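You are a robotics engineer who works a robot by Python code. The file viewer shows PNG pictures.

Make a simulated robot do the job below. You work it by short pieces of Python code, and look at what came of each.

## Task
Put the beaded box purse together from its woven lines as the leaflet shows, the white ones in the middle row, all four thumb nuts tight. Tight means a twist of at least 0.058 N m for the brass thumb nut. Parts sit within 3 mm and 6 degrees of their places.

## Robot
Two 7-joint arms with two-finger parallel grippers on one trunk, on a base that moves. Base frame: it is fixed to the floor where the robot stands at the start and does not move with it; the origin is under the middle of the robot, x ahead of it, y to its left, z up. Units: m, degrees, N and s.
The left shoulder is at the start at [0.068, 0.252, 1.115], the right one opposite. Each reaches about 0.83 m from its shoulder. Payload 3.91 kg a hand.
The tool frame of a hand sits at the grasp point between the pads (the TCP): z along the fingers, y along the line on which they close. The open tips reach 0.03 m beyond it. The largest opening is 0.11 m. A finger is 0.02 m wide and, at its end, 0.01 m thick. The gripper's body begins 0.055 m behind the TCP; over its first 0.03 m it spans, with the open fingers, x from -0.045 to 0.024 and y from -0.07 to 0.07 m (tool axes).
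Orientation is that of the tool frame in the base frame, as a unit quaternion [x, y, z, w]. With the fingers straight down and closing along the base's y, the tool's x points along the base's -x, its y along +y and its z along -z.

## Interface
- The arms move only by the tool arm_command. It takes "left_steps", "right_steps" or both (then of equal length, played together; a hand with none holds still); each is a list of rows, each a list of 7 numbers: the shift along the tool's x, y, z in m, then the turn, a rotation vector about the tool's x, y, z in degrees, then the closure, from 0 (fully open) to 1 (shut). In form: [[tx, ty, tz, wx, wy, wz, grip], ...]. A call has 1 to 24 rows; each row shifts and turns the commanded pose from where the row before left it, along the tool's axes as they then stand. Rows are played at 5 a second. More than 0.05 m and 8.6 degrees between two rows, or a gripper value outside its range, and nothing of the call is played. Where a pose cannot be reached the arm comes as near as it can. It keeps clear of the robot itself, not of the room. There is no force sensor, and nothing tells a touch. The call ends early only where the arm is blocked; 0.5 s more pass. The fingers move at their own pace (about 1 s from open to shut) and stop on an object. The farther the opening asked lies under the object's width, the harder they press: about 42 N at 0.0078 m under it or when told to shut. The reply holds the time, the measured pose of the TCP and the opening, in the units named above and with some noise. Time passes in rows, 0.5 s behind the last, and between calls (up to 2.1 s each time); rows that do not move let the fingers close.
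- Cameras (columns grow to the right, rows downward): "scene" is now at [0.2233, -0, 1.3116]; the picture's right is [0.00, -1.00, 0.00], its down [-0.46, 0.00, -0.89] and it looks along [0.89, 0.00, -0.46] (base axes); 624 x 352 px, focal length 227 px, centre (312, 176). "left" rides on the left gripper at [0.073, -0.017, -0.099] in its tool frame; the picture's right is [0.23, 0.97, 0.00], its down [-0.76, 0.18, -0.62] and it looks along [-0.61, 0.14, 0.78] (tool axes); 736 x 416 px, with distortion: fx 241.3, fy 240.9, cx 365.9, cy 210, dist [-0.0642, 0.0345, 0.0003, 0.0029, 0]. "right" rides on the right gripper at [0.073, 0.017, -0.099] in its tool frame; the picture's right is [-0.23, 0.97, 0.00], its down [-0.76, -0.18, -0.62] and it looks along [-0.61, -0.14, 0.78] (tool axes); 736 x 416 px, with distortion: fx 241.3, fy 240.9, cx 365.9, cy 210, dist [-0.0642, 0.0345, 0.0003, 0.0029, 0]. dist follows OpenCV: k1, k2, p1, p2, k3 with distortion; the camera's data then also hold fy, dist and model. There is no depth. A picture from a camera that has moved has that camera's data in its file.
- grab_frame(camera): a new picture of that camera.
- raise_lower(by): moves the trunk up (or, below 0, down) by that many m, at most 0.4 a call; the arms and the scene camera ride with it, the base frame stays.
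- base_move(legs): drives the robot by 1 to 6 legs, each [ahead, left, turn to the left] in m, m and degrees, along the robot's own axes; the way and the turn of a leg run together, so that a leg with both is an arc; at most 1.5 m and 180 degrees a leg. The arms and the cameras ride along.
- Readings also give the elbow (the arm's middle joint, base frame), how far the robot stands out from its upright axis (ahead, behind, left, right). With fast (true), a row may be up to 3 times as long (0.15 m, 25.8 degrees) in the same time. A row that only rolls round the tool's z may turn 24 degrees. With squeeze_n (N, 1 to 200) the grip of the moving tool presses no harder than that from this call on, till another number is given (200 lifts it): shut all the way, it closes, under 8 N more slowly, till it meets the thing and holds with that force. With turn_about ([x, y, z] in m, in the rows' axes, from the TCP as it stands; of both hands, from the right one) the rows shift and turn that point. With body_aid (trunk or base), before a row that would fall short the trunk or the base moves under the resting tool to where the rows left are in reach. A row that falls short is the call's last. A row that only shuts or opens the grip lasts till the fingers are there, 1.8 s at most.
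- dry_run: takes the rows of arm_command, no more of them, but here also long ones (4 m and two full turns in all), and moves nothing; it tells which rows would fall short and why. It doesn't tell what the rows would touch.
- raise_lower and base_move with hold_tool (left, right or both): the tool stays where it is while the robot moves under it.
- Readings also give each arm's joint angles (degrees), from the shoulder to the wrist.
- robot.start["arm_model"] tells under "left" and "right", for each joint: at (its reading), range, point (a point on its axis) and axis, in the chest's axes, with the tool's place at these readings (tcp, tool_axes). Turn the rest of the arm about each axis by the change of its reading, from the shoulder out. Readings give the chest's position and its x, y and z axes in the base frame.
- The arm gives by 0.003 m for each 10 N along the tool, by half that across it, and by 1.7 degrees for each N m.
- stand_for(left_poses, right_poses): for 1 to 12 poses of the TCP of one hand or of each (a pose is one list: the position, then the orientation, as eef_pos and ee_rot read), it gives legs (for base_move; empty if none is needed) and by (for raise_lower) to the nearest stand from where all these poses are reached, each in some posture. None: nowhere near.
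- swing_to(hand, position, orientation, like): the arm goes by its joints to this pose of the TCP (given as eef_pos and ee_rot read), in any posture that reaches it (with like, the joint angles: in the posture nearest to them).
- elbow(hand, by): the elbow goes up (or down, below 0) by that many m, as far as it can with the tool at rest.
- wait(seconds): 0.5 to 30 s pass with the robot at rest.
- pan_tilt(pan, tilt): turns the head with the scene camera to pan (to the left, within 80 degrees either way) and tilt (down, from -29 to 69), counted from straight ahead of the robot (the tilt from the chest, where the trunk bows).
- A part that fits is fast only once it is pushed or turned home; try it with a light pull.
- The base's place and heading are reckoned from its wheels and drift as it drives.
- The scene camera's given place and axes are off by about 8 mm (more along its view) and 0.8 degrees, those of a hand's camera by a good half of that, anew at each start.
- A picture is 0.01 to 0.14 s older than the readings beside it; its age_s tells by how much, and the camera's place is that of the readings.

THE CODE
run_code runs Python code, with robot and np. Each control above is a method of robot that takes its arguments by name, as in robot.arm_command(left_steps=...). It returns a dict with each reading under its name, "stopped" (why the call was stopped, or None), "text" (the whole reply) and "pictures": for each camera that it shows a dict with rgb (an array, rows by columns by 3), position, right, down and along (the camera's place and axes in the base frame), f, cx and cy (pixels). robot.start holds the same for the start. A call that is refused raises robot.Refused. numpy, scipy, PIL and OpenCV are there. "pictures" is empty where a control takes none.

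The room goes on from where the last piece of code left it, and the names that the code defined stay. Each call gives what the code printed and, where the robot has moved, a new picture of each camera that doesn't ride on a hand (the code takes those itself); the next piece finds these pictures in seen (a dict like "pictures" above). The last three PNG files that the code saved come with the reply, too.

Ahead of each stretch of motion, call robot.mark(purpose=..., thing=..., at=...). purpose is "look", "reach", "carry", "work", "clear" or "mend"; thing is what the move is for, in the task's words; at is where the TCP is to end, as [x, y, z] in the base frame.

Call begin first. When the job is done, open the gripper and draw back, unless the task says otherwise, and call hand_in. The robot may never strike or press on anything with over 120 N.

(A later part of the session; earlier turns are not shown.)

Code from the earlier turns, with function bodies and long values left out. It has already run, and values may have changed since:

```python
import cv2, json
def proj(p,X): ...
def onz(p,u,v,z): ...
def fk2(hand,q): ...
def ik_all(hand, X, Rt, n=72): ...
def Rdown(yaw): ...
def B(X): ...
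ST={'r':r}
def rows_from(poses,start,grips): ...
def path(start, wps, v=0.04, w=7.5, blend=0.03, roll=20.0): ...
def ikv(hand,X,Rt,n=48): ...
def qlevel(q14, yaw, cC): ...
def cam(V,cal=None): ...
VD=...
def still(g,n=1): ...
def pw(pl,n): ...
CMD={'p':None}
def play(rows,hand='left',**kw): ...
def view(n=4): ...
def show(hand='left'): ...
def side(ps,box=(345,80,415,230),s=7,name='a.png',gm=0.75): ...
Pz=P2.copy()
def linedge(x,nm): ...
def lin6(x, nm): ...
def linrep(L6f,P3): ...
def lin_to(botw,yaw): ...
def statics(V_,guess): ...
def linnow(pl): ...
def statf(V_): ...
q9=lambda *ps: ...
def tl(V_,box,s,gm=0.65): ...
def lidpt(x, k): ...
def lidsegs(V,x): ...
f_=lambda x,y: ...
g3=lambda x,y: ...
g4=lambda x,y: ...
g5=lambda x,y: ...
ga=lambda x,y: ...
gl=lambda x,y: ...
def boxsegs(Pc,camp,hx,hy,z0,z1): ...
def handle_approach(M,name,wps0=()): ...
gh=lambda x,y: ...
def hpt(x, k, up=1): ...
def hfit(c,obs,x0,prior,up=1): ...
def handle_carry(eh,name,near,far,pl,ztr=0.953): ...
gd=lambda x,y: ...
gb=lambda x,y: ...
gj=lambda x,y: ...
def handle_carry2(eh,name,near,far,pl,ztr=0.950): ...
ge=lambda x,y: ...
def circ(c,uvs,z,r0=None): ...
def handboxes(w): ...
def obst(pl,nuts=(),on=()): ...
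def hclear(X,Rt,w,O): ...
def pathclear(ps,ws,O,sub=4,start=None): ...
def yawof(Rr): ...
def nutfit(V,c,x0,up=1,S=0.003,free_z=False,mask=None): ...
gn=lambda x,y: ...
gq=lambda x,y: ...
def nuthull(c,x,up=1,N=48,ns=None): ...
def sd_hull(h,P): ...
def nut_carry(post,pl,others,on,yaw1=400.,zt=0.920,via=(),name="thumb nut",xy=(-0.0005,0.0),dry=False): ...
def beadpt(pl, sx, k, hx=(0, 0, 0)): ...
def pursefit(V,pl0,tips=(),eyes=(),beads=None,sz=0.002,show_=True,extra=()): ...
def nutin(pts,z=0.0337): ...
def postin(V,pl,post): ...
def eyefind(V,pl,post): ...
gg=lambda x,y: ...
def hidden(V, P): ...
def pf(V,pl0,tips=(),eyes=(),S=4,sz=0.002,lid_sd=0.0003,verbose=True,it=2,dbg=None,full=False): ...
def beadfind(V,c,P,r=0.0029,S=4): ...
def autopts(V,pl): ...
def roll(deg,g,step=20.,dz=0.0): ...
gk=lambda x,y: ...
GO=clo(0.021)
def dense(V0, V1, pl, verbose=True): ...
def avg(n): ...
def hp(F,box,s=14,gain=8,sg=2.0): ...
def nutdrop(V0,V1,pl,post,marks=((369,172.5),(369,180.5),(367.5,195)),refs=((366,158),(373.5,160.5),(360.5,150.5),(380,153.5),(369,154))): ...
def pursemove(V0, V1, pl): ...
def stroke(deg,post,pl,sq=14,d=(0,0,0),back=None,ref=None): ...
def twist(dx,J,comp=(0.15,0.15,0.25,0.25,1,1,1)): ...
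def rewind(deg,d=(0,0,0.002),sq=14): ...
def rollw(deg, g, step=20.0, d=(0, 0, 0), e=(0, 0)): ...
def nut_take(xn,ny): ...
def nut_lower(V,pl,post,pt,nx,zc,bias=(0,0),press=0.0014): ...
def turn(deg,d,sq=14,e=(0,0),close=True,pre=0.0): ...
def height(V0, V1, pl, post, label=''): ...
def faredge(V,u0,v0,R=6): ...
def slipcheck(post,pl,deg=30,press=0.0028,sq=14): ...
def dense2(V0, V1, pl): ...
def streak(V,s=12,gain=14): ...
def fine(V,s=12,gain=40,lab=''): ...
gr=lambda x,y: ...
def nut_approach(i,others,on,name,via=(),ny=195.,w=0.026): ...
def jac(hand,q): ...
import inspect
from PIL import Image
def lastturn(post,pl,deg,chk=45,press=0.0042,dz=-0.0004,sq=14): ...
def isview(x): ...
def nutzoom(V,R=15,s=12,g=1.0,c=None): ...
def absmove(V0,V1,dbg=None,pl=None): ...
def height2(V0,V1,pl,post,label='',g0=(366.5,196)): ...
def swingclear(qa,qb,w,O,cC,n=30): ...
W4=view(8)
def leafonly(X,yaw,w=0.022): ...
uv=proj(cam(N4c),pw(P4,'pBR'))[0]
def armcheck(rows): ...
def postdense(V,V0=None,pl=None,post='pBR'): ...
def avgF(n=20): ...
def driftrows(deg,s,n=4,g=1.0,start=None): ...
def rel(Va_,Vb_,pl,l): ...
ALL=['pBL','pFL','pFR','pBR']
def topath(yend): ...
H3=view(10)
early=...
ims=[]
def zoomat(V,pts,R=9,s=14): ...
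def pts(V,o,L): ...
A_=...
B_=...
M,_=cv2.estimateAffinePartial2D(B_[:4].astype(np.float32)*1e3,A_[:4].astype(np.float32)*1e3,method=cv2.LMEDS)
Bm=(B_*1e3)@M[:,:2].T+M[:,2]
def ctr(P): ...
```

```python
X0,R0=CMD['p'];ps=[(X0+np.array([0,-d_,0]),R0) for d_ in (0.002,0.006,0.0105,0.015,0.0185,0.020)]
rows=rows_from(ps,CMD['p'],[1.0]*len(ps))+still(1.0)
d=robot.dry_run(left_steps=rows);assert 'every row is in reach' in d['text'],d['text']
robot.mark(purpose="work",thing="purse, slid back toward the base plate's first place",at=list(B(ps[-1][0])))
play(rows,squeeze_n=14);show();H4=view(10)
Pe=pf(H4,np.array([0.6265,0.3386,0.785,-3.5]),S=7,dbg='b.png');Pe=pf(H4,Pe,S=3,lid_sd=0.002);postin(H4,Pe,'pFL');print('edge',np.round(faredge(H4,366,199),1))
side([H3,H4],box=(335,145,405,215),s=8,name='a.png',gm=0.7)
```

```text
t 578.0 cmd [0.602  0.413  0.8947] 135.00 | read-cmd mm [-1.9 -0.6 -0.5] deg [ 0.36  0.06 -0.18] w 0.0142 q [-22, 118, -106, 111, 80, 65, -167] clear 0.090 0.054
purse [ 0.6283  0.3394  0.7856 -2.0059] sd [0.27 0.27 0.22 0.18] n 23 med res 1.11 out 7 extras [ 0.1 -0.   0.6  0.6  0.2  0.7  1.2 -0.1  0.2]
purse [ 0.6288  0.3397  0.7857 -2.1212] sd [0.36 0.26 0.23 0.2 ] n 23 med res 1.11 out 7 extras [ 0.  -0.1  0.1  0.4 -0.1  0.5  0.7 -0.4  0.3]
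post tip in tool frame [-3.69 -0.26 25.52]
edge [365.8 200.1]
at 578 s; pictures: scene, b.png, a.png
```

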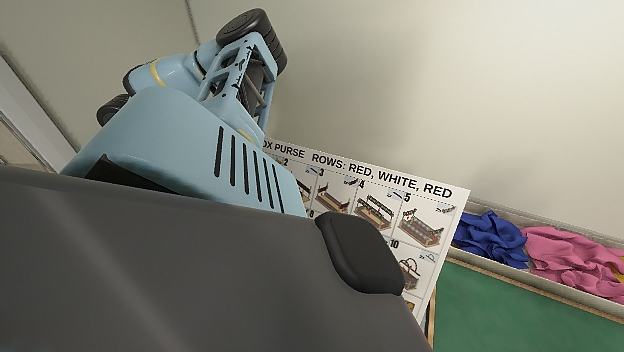

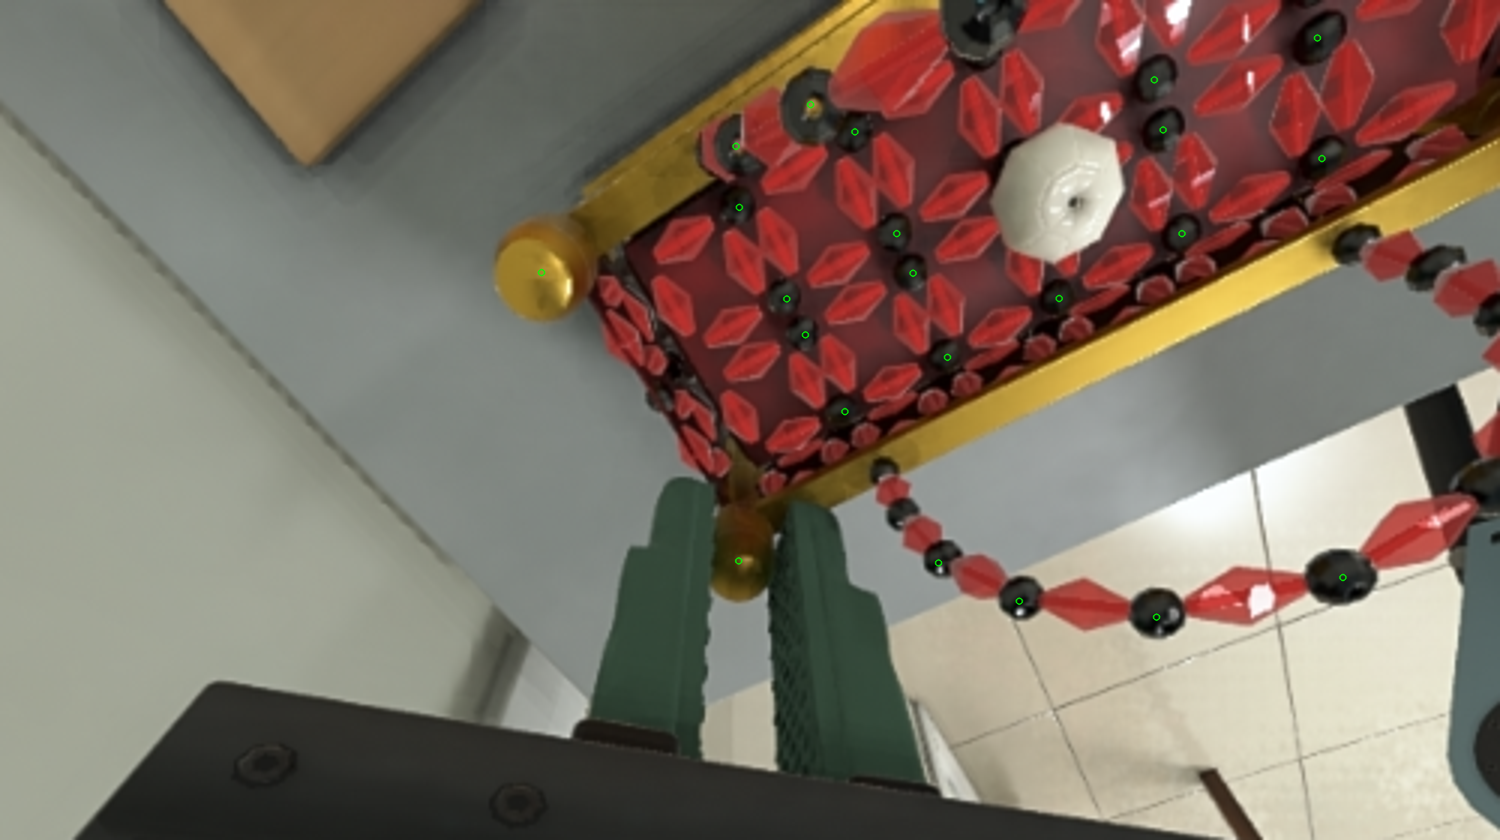

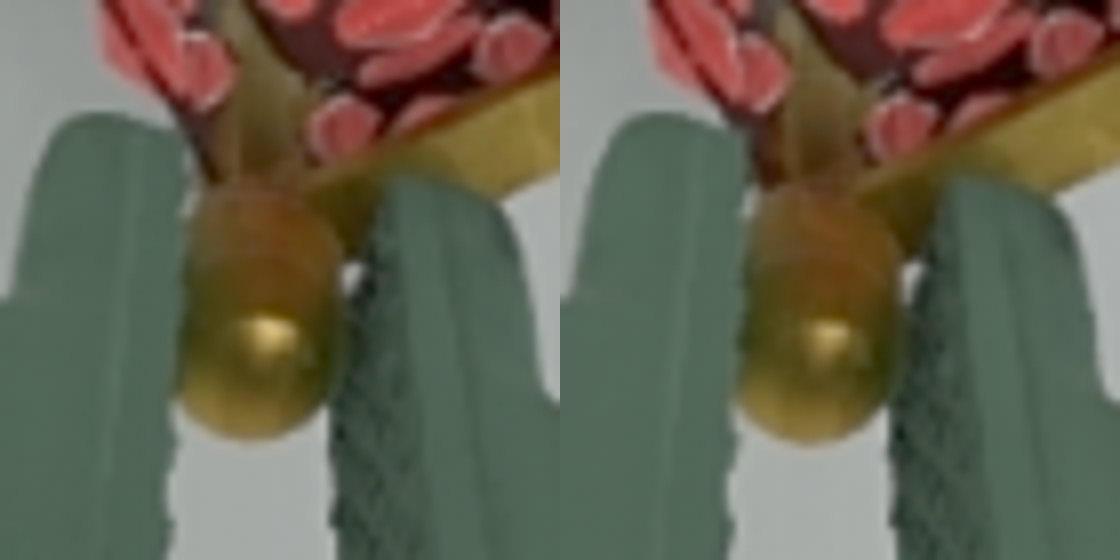

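```python
c=CMD['p'][0].copy();Oa=obst(Pe,[],ALL)
wps=[(c+[0,0,0.028],Rdown(135)),(c+[-0.008,0.012,0.075],Rdown(140)),(np.array([0.585,0.425,1.04]),Rdown(155))]
ps=path(CMD['p'],wps,v=0.022,w=6,blend=0.01)
gs=[GO if p_[0][2]<0.972 else 0.0 for p_ in ps];ws=[0.021 if g>0.5 else 0.11 for g in gs]
print(pathclear(ps,ws,Oa));rows=rows_from(ps,CMD['p'],gs)+still(0.0,3)
d=robot.dry_run(left_steps=rows);assert 'every row is in reach' in d['text'],d['text']
assert min(pathclear(ps,ws,Oa)[2:])[0]>8
robot.mark(purpose="clear",thing="finished purse",at=list(B(ps[-1][0])))
play([[0,0,0,0,0,0,GO]],squeeze_n=14);assert ST['r']['left_width']>0.019
play(rows,squeeze_n=200);show();Z1=view(16)
Image.fromarray(Z1['rgb']).resize((1472,832),Image.LANCZOS).save('a.png')
Pz=pf(Z1,Pe,S=5,lid_sd=0.002)
uv=proj(cam(Z1),pw(Pz,[0,0,0.06]))[0];u0,v0=int(max(0,uv[0]-110)),int(max(0,uv[1]-75))
Image.fromarray(Z1['rgb']).crop((u0,v0,u0+220,v0+150)).resize((1540,1050),Image.LANCZOS).save('b.png')
print(ST['r']['text'])
```

```text
[(2, 'o0'), (1, 'o0'), (1, 'o0'), (0, 'o0'), (0, 'o0'), (0, 'o0'), (-1, 'o0'), (-1, 'o0'), (-1, 'o0'), (-1, 'o0'), (0, 'o0'), (0, 'o0'), (1, 'o0'), (2, 'o0'), (2, 'o0'), (3, 'o0'), (5, 'o0'), (6, 'o0'), (7, 'o0'), (8, 'o0'), (9, 'o0'), (10, 'o0'), (12, 'o0'), (19, 'o0'), (37, 'o0'), (46, 'wall8'), (47, 'wall8'), (49, 'wall8'), (51, 'wall8')]
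Traceback (most recent call last):
  File "code363", line 6, in <module>
    d=robot.dry_run(left_steps=rows);assert 'every row is in reach' in d['text'],d['text']
Refused: the rows must be a list of 1 to 24 entries
at 578 s; pictures: none, as the robot has not moved
```

```python
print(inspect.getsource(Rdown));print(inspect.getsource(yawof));print(yawof(Rdown(135)),R0)
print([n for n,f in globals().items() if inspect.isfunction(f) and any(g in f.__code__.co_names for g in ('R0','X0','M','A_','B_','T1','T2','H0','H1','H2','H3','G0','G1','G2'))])
```

```text
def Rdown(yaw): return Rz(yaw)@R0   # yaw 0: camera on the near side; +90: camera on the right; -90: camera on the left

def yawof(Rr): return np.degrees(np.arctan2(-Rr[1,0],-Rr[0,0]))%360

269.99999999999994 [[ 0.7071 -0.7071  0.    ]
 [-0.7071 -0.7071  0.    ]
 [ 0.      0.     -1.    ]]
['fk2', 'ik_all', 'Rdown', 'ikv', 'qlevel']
at 578 s; pictures: none, as the robot has not moved
```

```python
R0=np.diag([-1.,1.,-1.]);print(yawof(Rdown(135)),np.abs(Rdown(135)-CMD['p'][1]).max())
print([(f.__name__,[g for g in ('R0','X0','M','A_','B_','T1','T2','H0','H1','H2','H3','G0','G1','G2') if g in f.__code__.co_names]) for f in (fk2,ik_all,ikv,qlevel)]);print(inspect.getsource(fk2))
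c=CMD['p'][0].copy();Oa=obst(Pe,[],ALL)
wps=[(c+[0,0,0.028],Rdown(135)),(c+[-0.008,0.012,0.075],Rdown(140)),(np.array([0.585,0.425,1.04]),Rdown(155))]
ps=path(CMD['p'],wps,v=0.022,w=6,blend=0.01)
gs=[GO if p_[0][2]<0.972 else 0.0 for p_ in ps];ws=[0.021 if g>0.5 else 0.11 for g in gs]
print(pathclear(ps,ws,Oa));rows=rows_from(ps,CMD['p'],gs)+still(0.0,3);print(np.round(rows,3))
print(robot.dry_run(left_steps=rows)['text'])
```

```text
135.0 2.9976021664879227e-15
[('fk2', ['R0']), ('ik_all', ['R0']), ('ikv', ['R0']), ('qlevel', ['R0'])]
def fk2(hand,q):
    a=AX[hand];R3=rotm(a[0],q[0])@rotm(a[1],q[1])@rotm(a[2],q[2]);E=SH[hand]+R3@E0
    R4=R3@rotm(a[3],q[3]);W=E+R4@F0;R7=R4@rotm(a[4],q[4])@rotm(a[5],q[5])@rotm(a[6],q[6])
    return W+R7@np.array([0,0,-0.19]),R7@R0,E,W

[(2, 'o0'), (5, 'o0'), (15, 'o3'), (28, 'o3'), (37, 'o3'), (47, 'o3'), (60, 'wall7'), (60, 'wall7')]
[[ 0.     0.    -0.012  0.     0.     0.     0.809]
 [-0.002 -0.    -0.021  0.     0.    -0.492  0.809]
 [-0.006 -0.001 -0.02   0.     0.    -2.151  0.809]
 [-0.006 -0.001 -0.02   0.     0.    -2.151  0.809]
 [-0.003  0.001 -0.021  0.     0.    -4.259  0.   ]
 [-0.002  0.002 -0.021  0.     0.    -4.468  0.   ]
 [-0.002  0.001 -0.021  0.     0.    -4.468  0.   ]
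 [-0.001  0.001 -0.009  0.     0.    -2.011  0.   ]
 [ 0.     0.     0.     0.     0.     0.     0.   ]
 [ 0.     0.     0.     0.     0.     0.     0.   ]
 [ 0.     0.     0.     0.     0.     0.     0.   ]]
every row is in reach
at 578 s; pictures: scene
```

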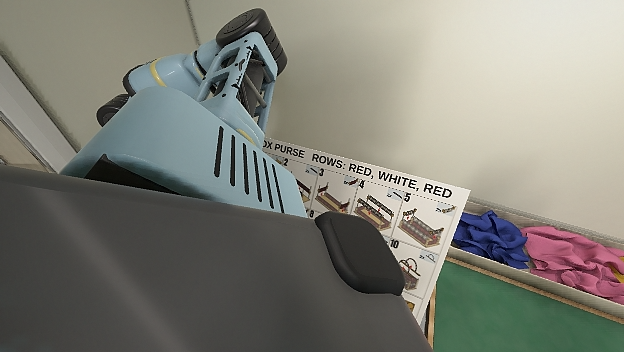

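```python
robot.mark(purpose="clear",thing="finished purse",at=list(B(ps[-1][0])))
play([[0,0,0,0,0,0,GO]],squeeze_n=14);assert ST['r']['left_width']>0.019
play(rows,squeeze_n=200);show();Z1=view(16)
Image.fromarray(Z1['rgb']).resize((1472,832),Image.LANCZOS).save('a.png')
Pz=pf(Z1,Pe,S=5,lid_sd=0.002)
uv=proj(cam(Z1),pw(Pz,[0,0,0.06]))[0];u0,v0=int(max(0,uv[0]-110)),int(max(0,uv[1]-75))
Image.fromarray(Z1['rgb']).crop((u0,v0,u0+220,v0+150)).resize((1540,1050),Image.LANCZOS).save('b.png')
print(ST['r']['text'])
```

```text
t 581.0 cmd [0.585 0.425 1.04 ] 155.00 | read-cmd mm [-1.9  1.5 -0.2] deg [ 0.11  0.23 -0.05] w 0.1099 q [-24, 119, -130, 107, 72, 90, -147] clear 0.099 0.079
purse [ 0.6287  0.339   0.7861 -2.3524] sd [0.43 0.3  0.71 0.25] n 26 med res 1.12 out 5 extras [ 0.1 -0.1 -0.1  0.3 -0.1  0.4  1.1 -0.3  0.2]
time: 581.0
left_eef_pos: [0.7132, 0.1153, 1.0398]
left_ee_rot: [0.899, -0.439, -0.002, -0.001]
left_width: 0.1099
left_joint angles: [-23.9, 119.3, -129.8, 106.6, 71.6, 90.4, -147.3]
left_elbow: [0.7136, -0.1952, 1.2179]
right_eef_pos: [0.0255, -0.5577, 1.1166]
right_ee_rot: [0.081, 0.997, -0.001, 0.001]
right_width: 0.1098
right_joint angles: [131.8, 45.0, -68.6, 119.3, -65.4, 111.2, -168.3]
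right_elbow: [-0.256, -0.5423, 1.1865]
left joints allow a turn about the tool's z of: [50.0, -320.0]
trunk travel left (down, up): [-0.378, 0.136]
robot x, y, heading: [0.1391, -0.14, -78.5]
stands out: [0.456, 0.298, 0.689, 0.54]
chest position: [0.1478, -0.1897, 1.125]
chest axes: [[0.1771, -0.8598, -0.4789], [0.9794, 0.2018, 0.0], [0.0966, -0.469, 0.8779]]
head pan, tilt: [75.1, 40.0]
at 581 s; pictures: scene, a.png, b.png
```

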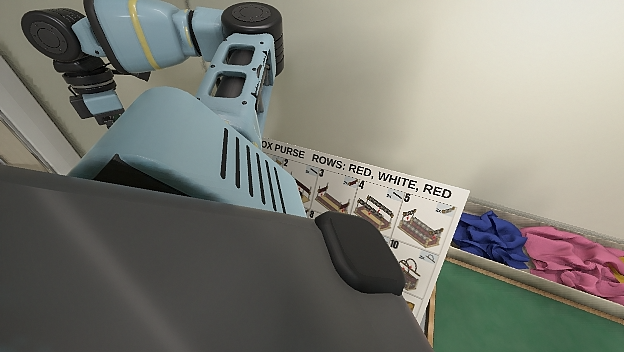

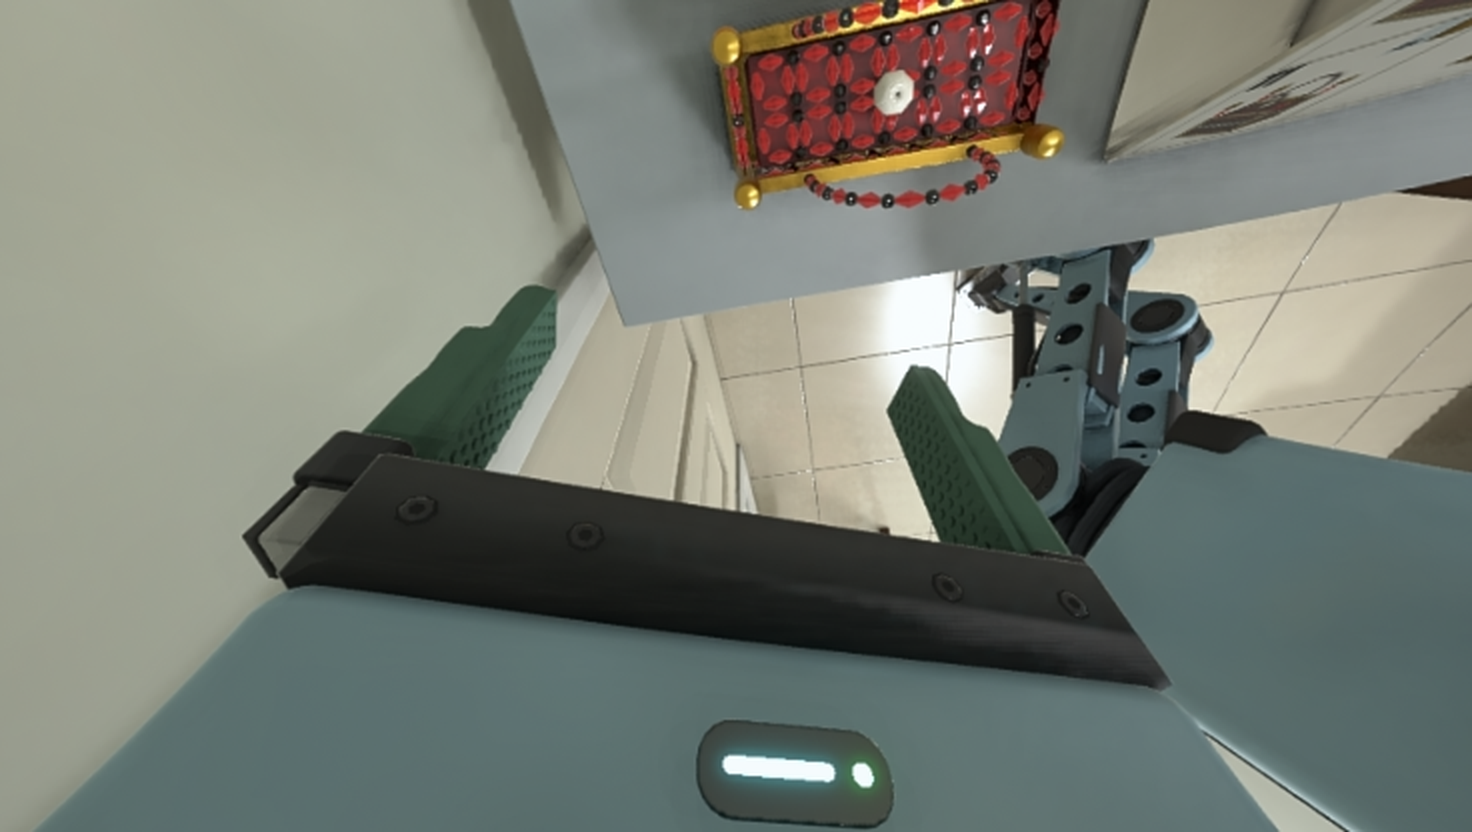

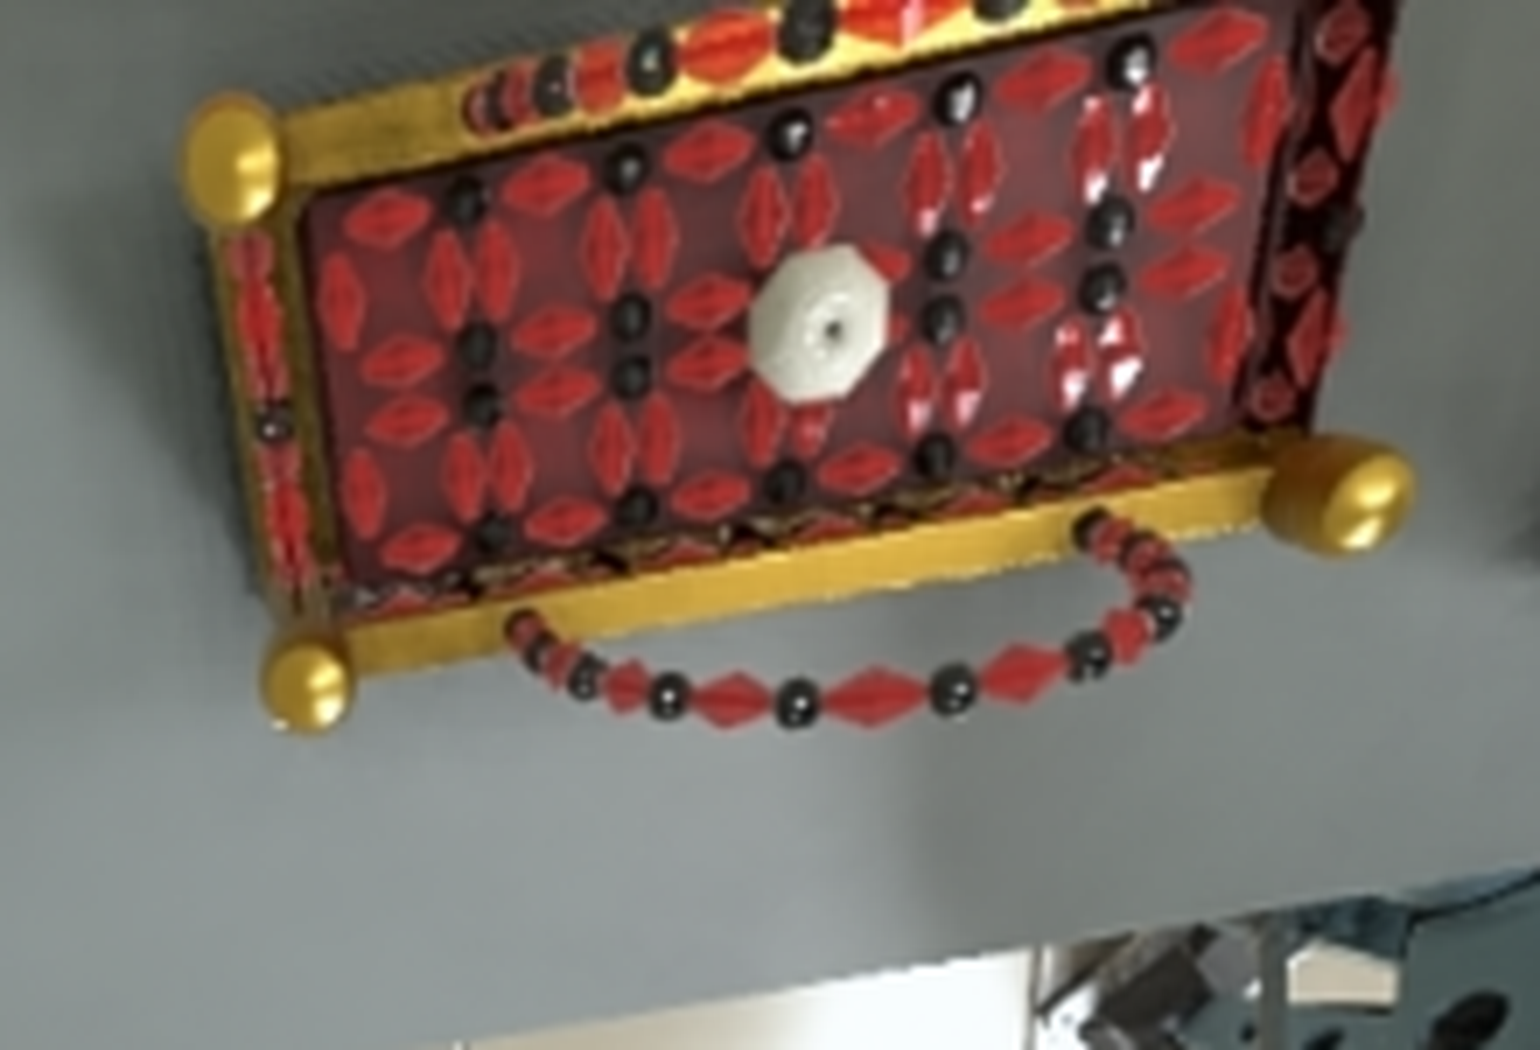

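Request:
hand_in()

```text
Handed in.
```

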